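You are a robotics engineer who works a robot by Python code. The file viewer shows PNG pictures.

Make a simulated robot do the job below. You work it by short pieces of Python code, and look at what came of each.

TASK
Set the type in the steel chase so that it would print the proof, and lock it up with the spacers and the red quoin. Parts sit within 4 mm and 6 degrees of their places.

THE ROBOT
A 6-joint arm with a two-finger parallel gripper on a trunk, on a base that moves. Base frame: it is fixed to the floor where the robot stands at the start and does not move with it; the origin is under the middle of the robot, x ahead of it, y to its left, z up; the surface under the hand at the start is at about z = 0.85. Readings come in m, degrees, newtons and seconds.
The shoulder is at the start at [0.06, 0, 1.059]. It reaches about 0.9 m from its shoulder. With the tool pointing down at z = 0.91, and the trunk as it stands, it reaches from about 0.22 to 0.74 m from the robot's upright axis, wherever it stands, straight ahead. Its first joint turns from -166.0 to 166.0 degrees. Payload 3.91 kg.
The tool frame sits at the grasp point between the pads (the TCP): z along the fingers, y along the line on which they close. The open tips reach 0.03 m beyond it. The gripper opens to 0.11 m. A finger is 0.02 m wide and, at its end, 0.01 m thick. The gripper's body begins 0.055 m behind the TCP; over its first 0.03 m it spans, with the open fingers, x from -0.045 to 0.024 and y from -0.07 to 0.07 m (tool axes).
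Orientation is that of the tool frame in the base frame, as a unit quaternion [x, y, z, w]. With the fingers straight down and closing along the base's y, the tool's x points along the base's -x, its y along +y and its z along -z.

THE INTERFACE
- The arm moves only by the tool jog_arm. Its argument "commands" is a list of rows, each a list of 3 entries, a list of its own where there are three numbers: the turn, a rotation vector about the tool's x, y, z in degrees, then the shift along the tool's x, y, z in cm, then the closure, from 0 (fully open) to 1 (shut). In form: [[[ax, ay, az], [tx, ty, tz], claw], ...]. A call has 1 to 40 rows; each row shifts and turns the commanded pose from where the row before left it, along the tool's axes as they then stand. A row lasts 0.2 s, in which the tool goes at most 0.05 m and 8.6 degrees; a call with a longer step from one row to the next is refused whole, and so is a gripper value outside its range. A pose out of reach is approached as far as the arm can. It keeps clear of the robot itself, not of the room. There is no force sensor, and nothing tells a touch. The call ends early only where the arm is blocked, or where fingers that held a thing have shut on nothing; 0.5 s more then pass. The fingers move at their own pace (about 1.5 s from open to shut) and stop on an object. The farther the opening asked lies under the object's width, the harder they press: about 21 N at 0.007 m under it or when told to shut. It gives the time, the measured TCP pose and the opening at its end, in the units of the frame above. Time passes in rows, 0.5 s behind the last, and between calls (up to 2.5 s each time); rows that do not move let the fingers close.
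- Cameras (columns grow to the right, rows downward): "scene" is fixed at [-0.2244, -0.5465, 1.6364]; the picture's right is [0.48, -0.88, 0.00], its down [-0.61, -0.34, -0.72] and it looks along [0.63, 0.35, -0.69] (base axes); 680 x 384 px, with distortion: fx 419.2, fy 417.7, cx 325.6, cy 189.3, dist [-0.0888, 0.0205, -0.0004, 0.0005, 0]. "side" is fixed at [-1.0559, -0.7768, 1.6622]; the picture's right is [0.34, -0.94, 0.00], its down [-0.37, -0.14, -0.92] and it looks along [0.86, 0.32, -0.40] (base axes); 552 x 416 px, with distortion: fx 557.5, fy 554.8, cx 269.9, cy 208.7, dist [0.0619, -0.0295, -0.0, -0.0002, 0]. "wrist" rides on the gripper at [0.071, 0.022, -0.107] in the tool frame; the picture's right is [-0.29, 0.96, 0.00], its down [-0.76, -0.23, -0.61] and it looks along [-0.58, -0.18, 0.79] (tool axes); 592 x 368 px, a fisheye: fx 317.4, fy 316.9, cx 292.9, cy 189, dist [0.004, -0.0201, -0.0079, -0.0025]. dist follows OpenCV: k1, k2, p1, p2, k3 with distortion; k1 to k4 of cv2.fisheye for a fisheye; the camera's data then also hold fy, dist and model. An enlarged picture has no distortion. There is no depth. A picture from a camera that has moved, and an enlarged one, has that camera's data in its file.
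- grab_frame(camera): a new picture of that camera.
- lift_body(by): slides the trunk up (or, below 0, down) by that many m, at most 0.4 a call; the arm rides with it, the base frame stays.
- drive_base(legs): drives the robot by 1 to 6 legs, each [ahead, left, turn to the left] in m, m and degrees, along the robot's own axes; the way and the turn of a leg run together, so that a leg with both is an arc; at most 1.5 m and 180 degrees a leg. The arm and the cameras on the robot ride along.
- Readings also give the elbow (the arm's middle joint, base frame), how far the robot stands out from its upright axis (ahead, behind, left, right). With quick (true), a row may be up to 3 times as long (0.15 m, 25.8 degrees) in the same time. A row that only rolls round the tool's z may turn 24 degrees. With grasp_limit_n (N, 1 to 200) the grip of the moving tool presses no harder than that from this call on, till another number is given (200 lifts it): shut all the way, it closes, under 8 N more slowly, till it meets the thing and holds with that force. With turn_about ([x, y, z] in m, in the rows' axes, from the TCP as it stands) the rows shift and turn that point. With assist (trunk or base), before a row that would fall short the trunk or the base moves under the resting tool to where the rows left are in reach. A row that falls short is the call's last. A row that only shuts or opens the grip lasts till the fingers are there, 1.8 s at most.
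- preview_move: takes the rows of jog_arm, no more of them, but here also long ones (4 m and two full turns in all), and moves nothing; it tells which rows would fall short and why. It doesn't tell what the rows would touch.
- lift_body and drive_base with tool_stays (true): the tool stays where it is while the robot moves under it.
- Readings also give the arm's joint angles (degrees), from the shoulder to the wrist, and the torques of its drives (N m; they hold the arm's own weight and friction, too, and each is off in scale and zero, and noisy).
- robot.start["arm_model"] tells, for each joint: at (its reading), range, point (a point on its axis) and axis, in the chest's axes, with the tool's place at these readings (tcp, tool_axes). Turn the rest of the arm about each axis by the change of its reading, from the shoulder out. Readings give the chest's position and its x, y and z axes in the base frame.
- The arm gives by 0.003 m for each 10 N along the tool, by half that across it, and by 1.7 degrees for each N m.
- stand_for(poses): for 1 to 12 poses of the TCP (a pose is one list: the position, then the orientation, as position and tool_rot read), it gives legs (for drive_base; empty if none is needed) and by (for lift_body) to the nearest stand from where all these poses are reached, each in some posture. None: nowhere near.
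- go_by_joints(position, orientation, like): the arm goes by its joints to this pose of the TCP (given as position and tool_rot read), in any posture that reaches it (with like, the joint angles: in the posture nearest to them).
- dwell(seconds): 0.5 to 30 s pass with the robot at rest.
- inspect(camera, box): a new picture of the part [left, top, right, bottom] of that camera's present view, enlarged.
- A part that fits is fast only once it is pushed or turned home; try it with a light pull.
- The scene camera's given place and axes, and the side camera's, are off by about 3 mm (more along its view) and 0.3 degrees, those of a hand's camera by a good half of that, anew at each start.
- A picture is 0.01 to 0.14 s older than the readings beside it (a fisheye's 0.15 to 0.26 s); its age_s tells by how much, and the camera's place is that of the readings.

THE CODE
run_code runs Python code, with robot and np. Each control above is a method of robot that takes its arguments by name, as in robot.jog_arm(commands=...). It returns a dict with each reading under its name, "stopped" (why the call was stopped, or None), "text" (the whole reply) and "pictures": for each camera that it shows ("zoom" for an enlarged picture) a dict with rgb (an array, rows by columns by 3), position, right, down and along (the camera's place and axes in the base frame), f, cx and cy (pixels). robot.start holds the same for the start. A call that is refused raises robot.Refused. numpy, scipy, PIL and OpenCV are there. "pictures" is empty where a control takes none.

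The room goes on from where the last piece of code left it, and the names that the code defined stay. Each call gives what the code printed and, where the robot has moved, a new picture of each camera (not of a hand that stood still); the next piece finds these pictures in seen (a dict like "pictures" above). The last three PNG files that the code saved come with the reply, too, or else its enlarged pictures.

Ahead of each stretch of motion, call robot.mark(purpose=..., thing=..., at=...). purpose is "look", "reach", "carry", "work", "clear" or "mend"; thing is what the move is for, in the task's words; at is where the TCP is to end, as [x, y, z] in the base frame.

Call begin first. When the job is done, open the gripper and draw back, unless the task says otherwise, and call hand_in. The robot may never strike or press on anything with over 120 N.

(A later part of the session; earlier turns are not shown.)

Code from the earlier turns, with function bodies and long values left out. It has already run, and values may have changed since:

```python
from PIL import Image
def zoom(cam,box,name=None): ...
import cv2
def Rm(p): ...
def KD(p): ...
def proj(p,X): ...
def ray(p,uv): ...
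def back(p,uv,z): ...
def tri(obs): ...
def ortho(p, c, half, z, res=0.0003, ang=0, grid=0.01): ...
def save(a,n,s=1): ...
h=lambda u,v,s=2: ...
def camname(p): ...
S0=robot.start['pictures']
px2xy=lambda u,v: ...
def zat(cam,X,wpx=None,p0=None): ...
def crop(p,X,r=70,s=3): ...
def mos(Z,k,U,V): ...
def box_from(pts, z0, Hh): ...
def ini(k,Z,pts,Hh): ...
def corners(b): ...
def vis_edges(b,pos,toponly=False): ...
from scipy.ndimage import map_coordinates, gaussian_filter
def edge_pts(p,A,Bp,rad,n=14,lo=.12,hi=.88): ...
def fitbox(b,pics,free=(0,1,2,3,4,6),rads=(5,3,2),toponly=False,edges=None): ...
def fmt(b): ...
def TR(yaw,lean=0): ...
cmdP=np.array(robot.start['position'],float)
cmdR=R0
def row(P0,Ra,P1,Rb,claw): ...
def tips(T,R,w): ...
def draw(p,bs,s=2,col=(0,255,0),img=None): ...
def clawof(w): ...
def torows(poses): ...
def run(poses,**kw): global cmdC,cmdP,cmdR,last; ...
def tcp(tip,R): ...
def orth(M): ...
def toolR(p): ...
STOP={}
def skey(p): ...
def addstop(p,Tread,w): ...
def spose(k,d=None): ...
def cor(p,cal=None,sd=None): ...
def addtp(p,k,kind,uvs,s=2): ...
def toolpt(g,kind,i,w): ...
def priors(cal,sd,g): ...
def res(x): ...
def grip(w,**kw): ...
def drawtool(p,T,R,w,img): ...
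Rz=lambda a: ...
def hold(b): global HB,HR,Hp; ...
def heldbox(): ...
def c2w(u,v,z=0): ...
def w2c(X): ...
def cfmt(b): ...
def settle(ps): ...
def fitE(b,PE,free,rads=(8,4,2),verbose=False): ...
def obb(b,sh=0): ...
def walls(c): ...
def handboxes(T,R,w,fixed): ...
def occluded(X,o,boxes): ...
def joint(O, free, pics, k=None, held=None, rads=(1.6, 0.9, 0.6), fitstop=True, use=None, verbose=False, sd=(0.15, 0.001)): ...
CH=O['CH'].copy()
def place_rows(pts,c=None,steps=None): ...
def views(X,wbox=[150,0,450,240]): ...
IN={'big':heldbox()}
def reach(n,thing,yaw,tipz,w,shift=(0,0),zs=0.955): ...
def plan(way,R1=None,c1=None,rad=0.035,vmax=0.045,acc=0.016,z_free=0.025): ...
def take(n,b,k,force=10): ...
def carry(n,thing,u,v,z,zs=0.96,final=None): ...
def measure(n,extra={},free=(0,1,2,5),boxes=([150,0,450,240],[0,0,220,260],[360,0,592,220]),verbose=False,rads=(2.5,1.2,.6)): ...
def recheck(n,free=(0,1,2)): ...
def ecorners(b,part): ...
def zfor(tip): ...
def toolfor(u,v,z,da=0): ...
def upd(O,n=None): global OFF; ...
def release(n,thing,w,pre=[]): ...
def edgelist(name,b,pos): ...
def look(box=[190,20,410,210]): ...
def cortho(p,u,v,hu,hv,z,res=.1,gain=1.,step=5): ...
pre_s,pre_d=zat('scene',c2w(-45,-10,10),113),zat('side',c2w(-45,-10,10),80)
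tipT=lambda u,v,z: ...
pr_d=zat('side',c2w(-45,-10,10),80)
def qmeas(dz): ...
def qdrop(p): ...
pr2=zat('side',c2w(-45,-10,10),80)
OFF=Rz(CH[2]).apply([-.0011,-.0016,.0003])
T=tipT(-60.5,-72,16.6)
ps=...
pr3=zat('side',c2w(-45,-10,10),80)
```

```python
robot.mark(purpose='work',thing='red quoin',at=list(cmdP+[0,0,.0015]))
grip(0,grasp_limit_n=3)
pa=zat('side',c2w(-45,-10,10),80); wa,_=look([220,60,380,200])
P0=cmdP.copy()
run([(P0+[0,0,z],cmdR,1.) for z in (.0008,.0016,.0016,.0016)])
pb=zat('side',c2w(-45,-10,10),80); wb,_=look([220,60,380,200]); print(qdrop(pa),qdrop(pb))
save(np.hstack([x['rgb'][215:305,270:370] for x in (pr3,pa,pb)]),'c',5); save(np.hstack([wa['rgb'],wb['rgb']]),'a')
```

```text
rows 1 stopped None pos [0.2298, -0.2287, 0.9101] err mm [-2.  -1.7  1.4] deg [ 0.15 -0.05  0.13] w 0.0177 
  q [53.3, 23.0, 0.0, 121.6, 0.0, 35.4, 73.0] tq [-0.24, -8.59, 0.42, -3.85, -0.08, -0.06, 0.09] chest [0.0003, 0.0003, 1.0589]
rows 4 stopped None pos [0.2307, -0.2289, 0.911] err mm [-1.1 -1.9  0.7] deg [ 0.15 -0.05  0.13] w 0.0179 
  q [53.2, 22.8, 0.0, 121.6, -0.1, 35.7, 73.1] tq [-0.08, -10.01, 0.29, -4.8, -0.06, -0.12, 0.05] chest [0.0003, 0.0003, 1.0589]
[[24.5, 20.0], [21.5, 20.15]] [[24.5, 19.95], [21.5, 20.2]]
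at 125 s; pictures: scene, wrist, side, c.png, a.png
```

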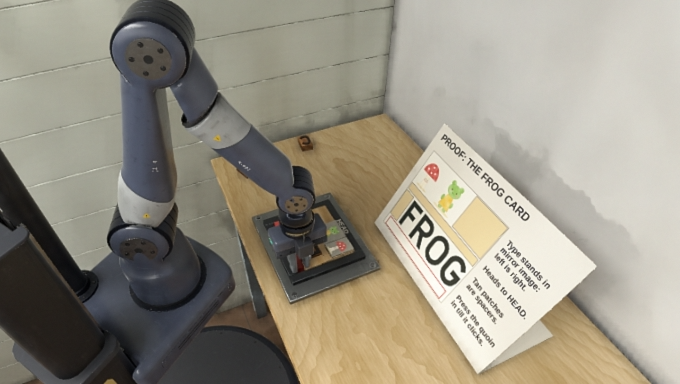

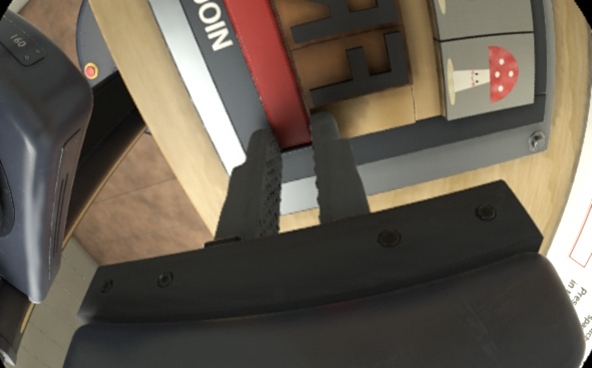

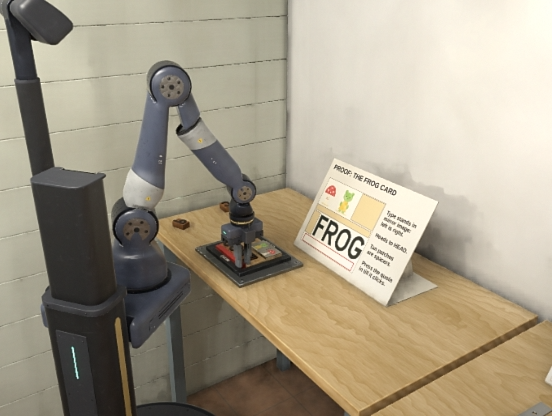

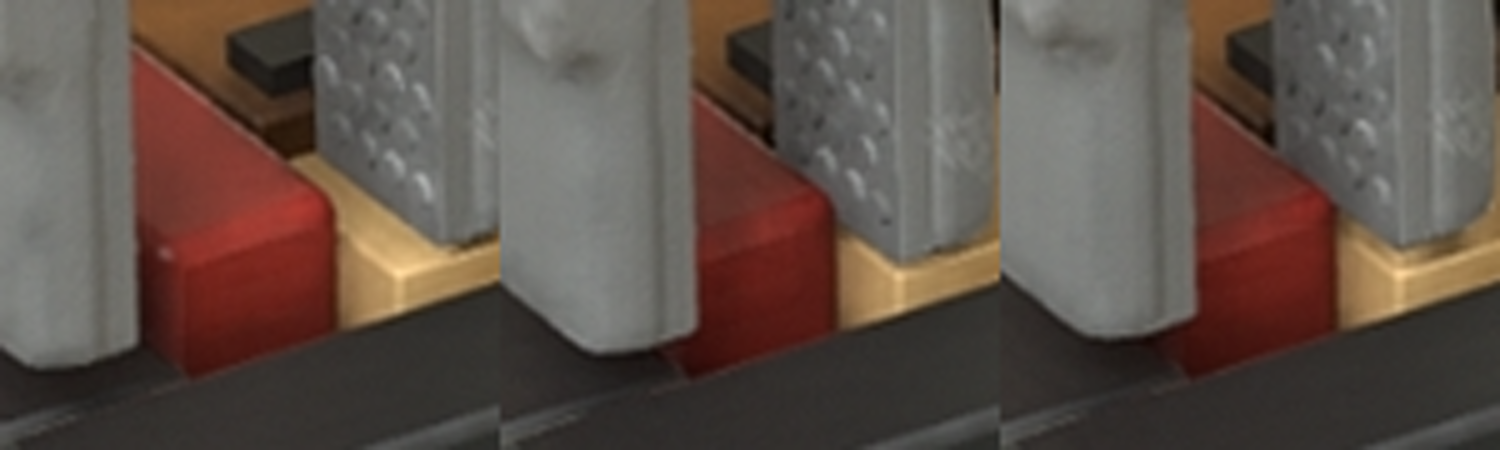

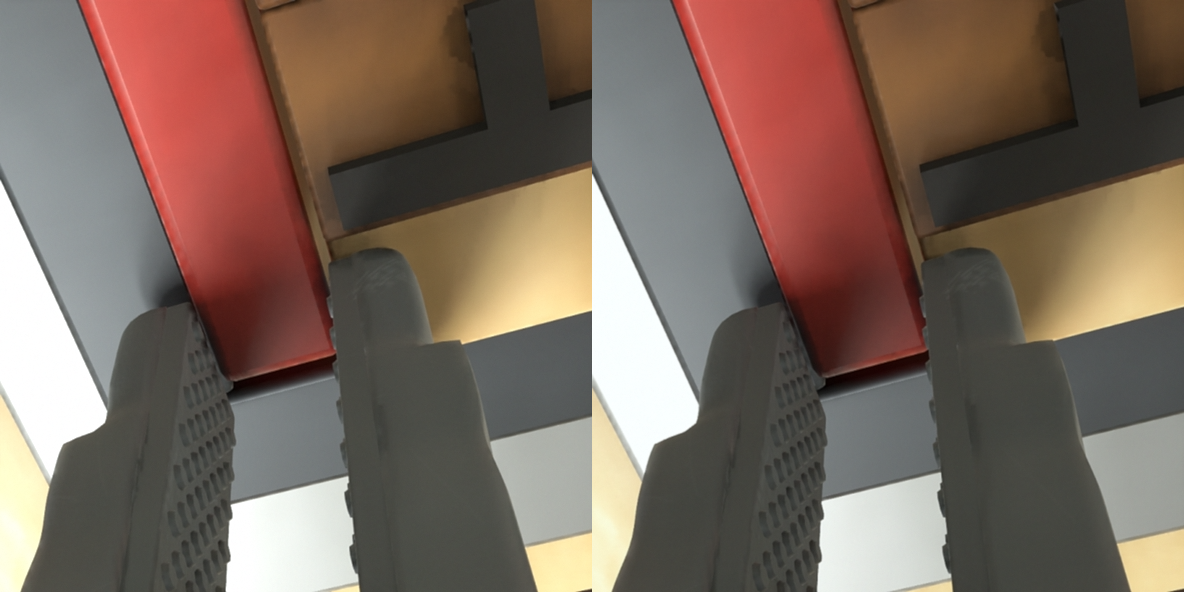

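```python
T=np.array([0.30,-0.225,1.12])
robot.mark(purpose='clear',thing='red quoin',at=list(T))
ps0=[(cmdP.copy(),cmdR,clawof(.028))]; cmdC=clawof(.028)
run(settle(ps0+plan([cmdP+[0,0,.07],T],None,0.)),grasp_limit_n=200)
fs=zat('scene',c2w(0,0,10),140); fd=zat('side',c2w(0,0,10),92); fw,k=look([170,20,420,220])
O=joint({'CH':CH,**IN},{n:(0,1,2) for n in IN},[fs,fd,fw],k,rads=(2,1,.6))
for n in IN: print(n,cfmt(O[n]))
top=ortho(cor(fs),CH[:2],(.095,.105),CH[5]+.022,.0003,CH[2]); pf=np.array(Image.open('proof.png'))
save(np.hstack([top[:,::-1],cv2.resize(pf,(730,top.shape[0]))]),'a'); save(fd['rgb'],'b',2)
now=robot.grab_frame(camera='scene')['pictures']['scene']['rgb']; save(np.vstack([S0['scene']['rgb'],now]),'c',1.4)
```

```text
rows 12 stopped None pos [0.2987, -0.2255, 1.1212] err mm [-1.3 -0.5  1.2] deg [ 0.1   0.05 -0.12] w 0.1093 
  q [43.4, 5.7, 0.0, 96.1, -0.1, 78.3, 83.0] tq [-0.15, -6.27, 0.04, -7.08, -0.05, -0.16, 0.01] chest [0.0003, 0.0005, 1.0589]
fit med 0.20 n 997 hand rot(uvz) [-0.13  0.06 -0.05] off(uvz) [-1.35 -1.43  1.12]
big u 41.9 v 50.4 z 0.0 da -0.08 | head 69.9 foot 13.9 left 81.4 right 19.4 | L 56.0 W 62.0 H 15.0
long u 7.4 v 0.5 z 0.0 da 0.14 | head 14.4 foot 0.4 left 80.5 right -79.5 | L 14.0 W 160.0 H 15.0
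frog u 41.6 v -11.0 z 0.0 da 0.04 | head 69.6 foot 13.6 left 18.0 right -40.0 | L 56.0 W 58.0 H 20.5
mush u 41.6 v -59.8 z 0.0 da 0.09 | head 69.6 foot 13.6 left -39.8 right -79.8 | L 56.0 W 40.0 H 20.5
small u -25.0 v -69.6 z 0.0 da -0.04 | head 0.0 foot -50.0 left -58.6 right -80.6 | L 50.0 W 22.0 H 15.0
F u -25.2 v -44.0 z 0.0 da -0.00 | head -0.2 foot -50.2 left -29.5 right -58.6 | L 50.0 W 29.1 H 19.5
R u -25.2 v -12.0 z 0.0 da -0.20 | head -0.2 foot -50.2 left 5.6 right -29.7 | L 50.0 W 35.3 H 19.5
O u -25.2 v 24.2 z 0.0 da -0.05 | head -0.2 foot -50.2 left 43.1 right 5.3 | L 50.0 W 37.8 H 19.5
G u -25.4 v 61.6 z 0.0 da 0.00 | head -0.4 foot -50.4 left 79.5 right 43.7 | L 50.0 W 35.8 H 19.5
quoin u -60.5 v 0.3 z 0.5 da -0.02 | head -51.5 foot -69.5 left 75.3 right -74.7 | L 18.0 W 150.0 H 20.0
at 128 s; pictures: scene, wrist, side, a.png, b.png, c.png
```

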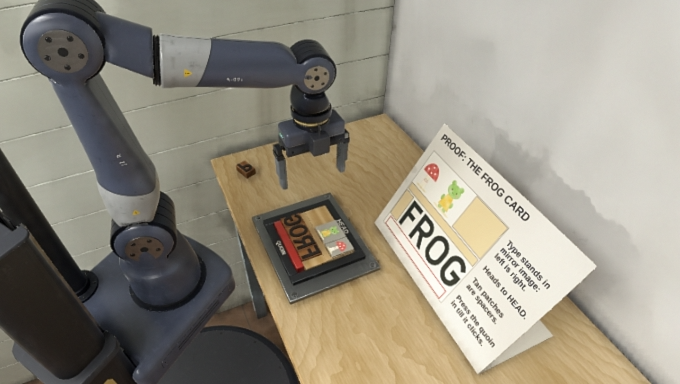

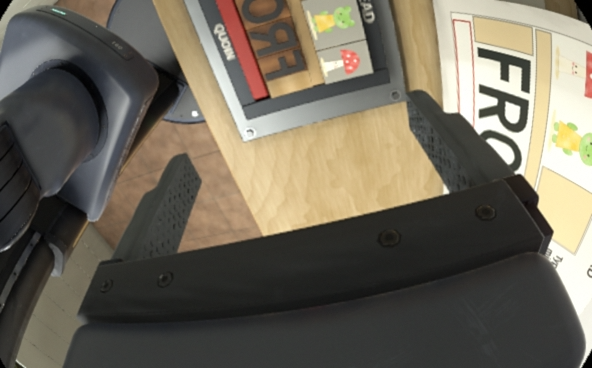

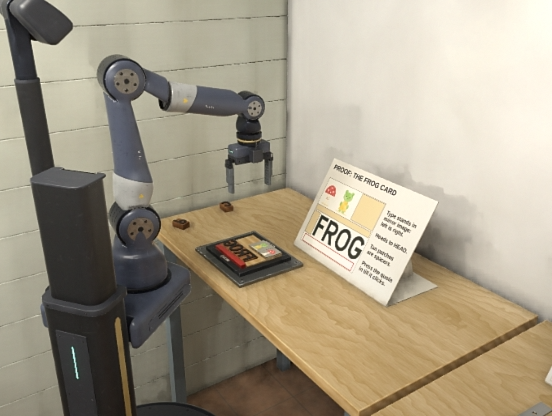

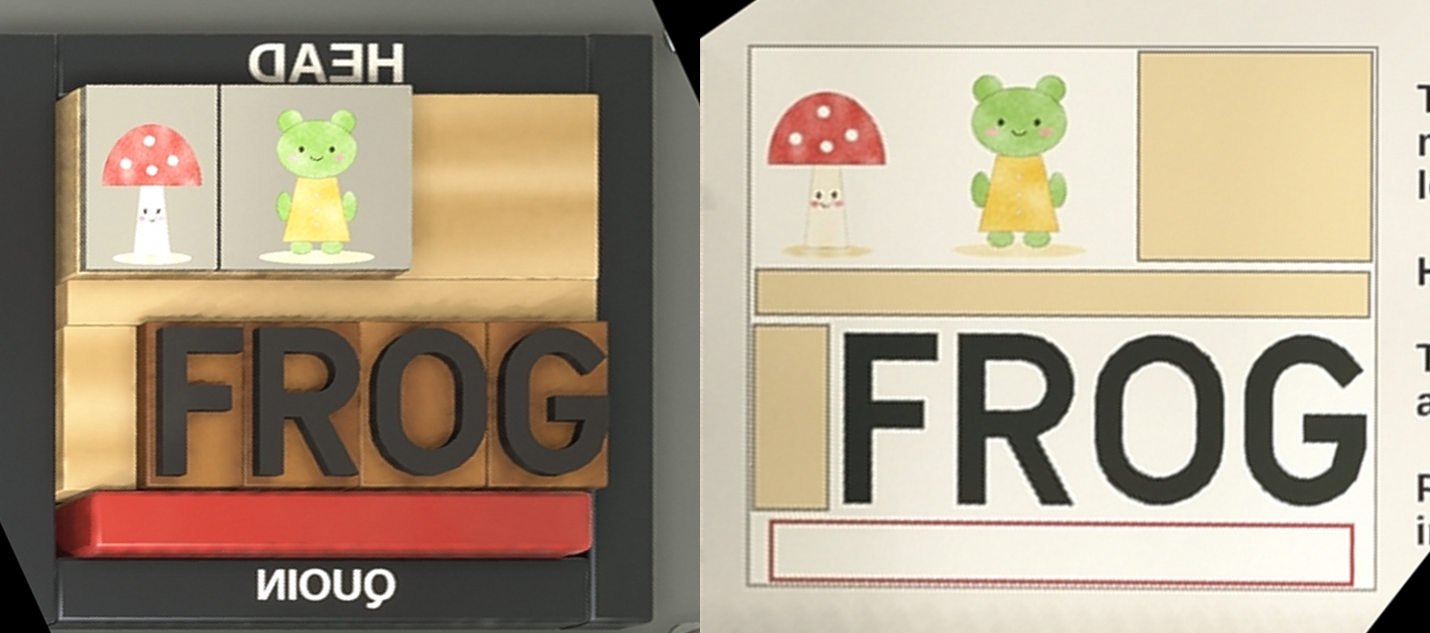

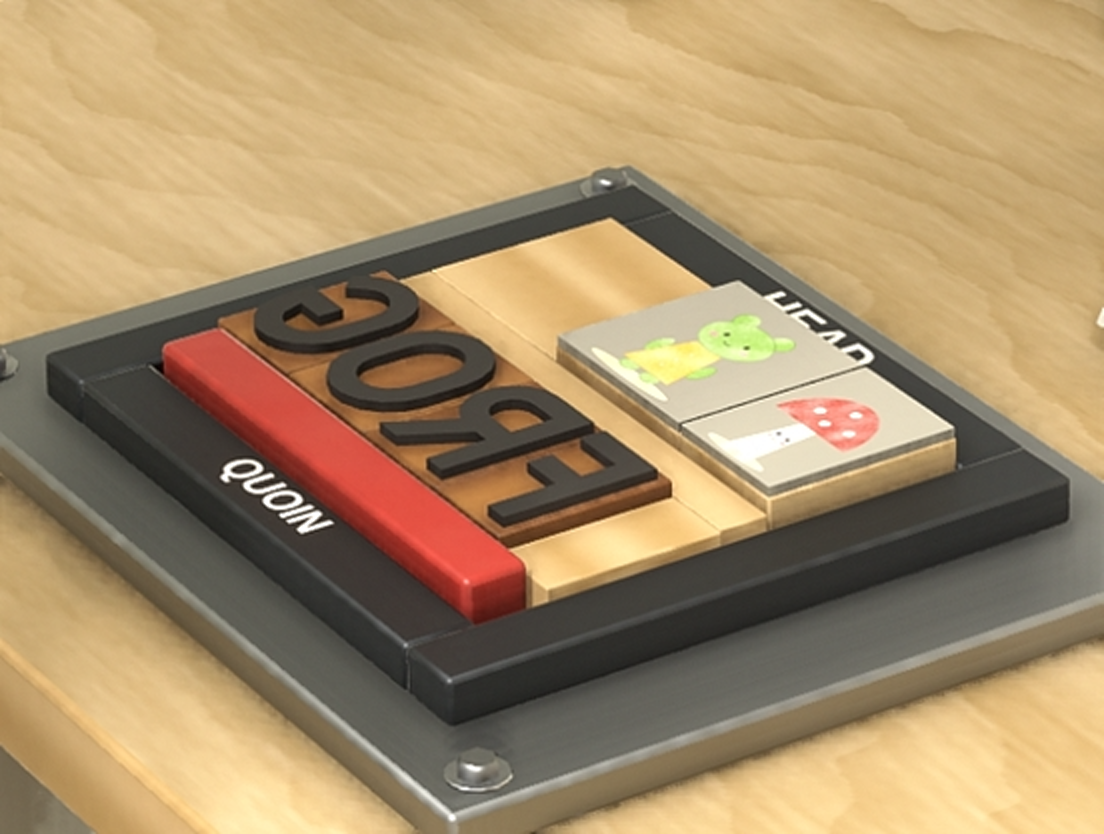

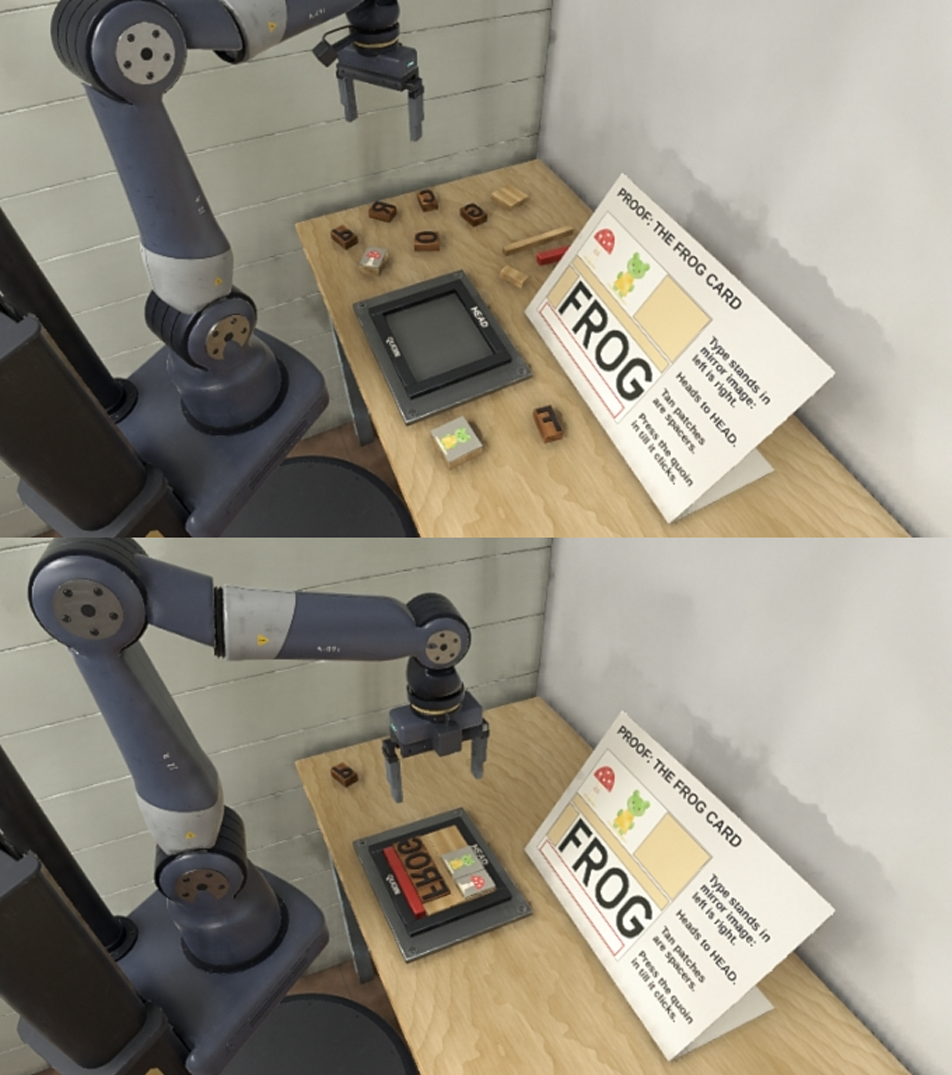

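Request:
hand_in()

```text
Handed in.
```

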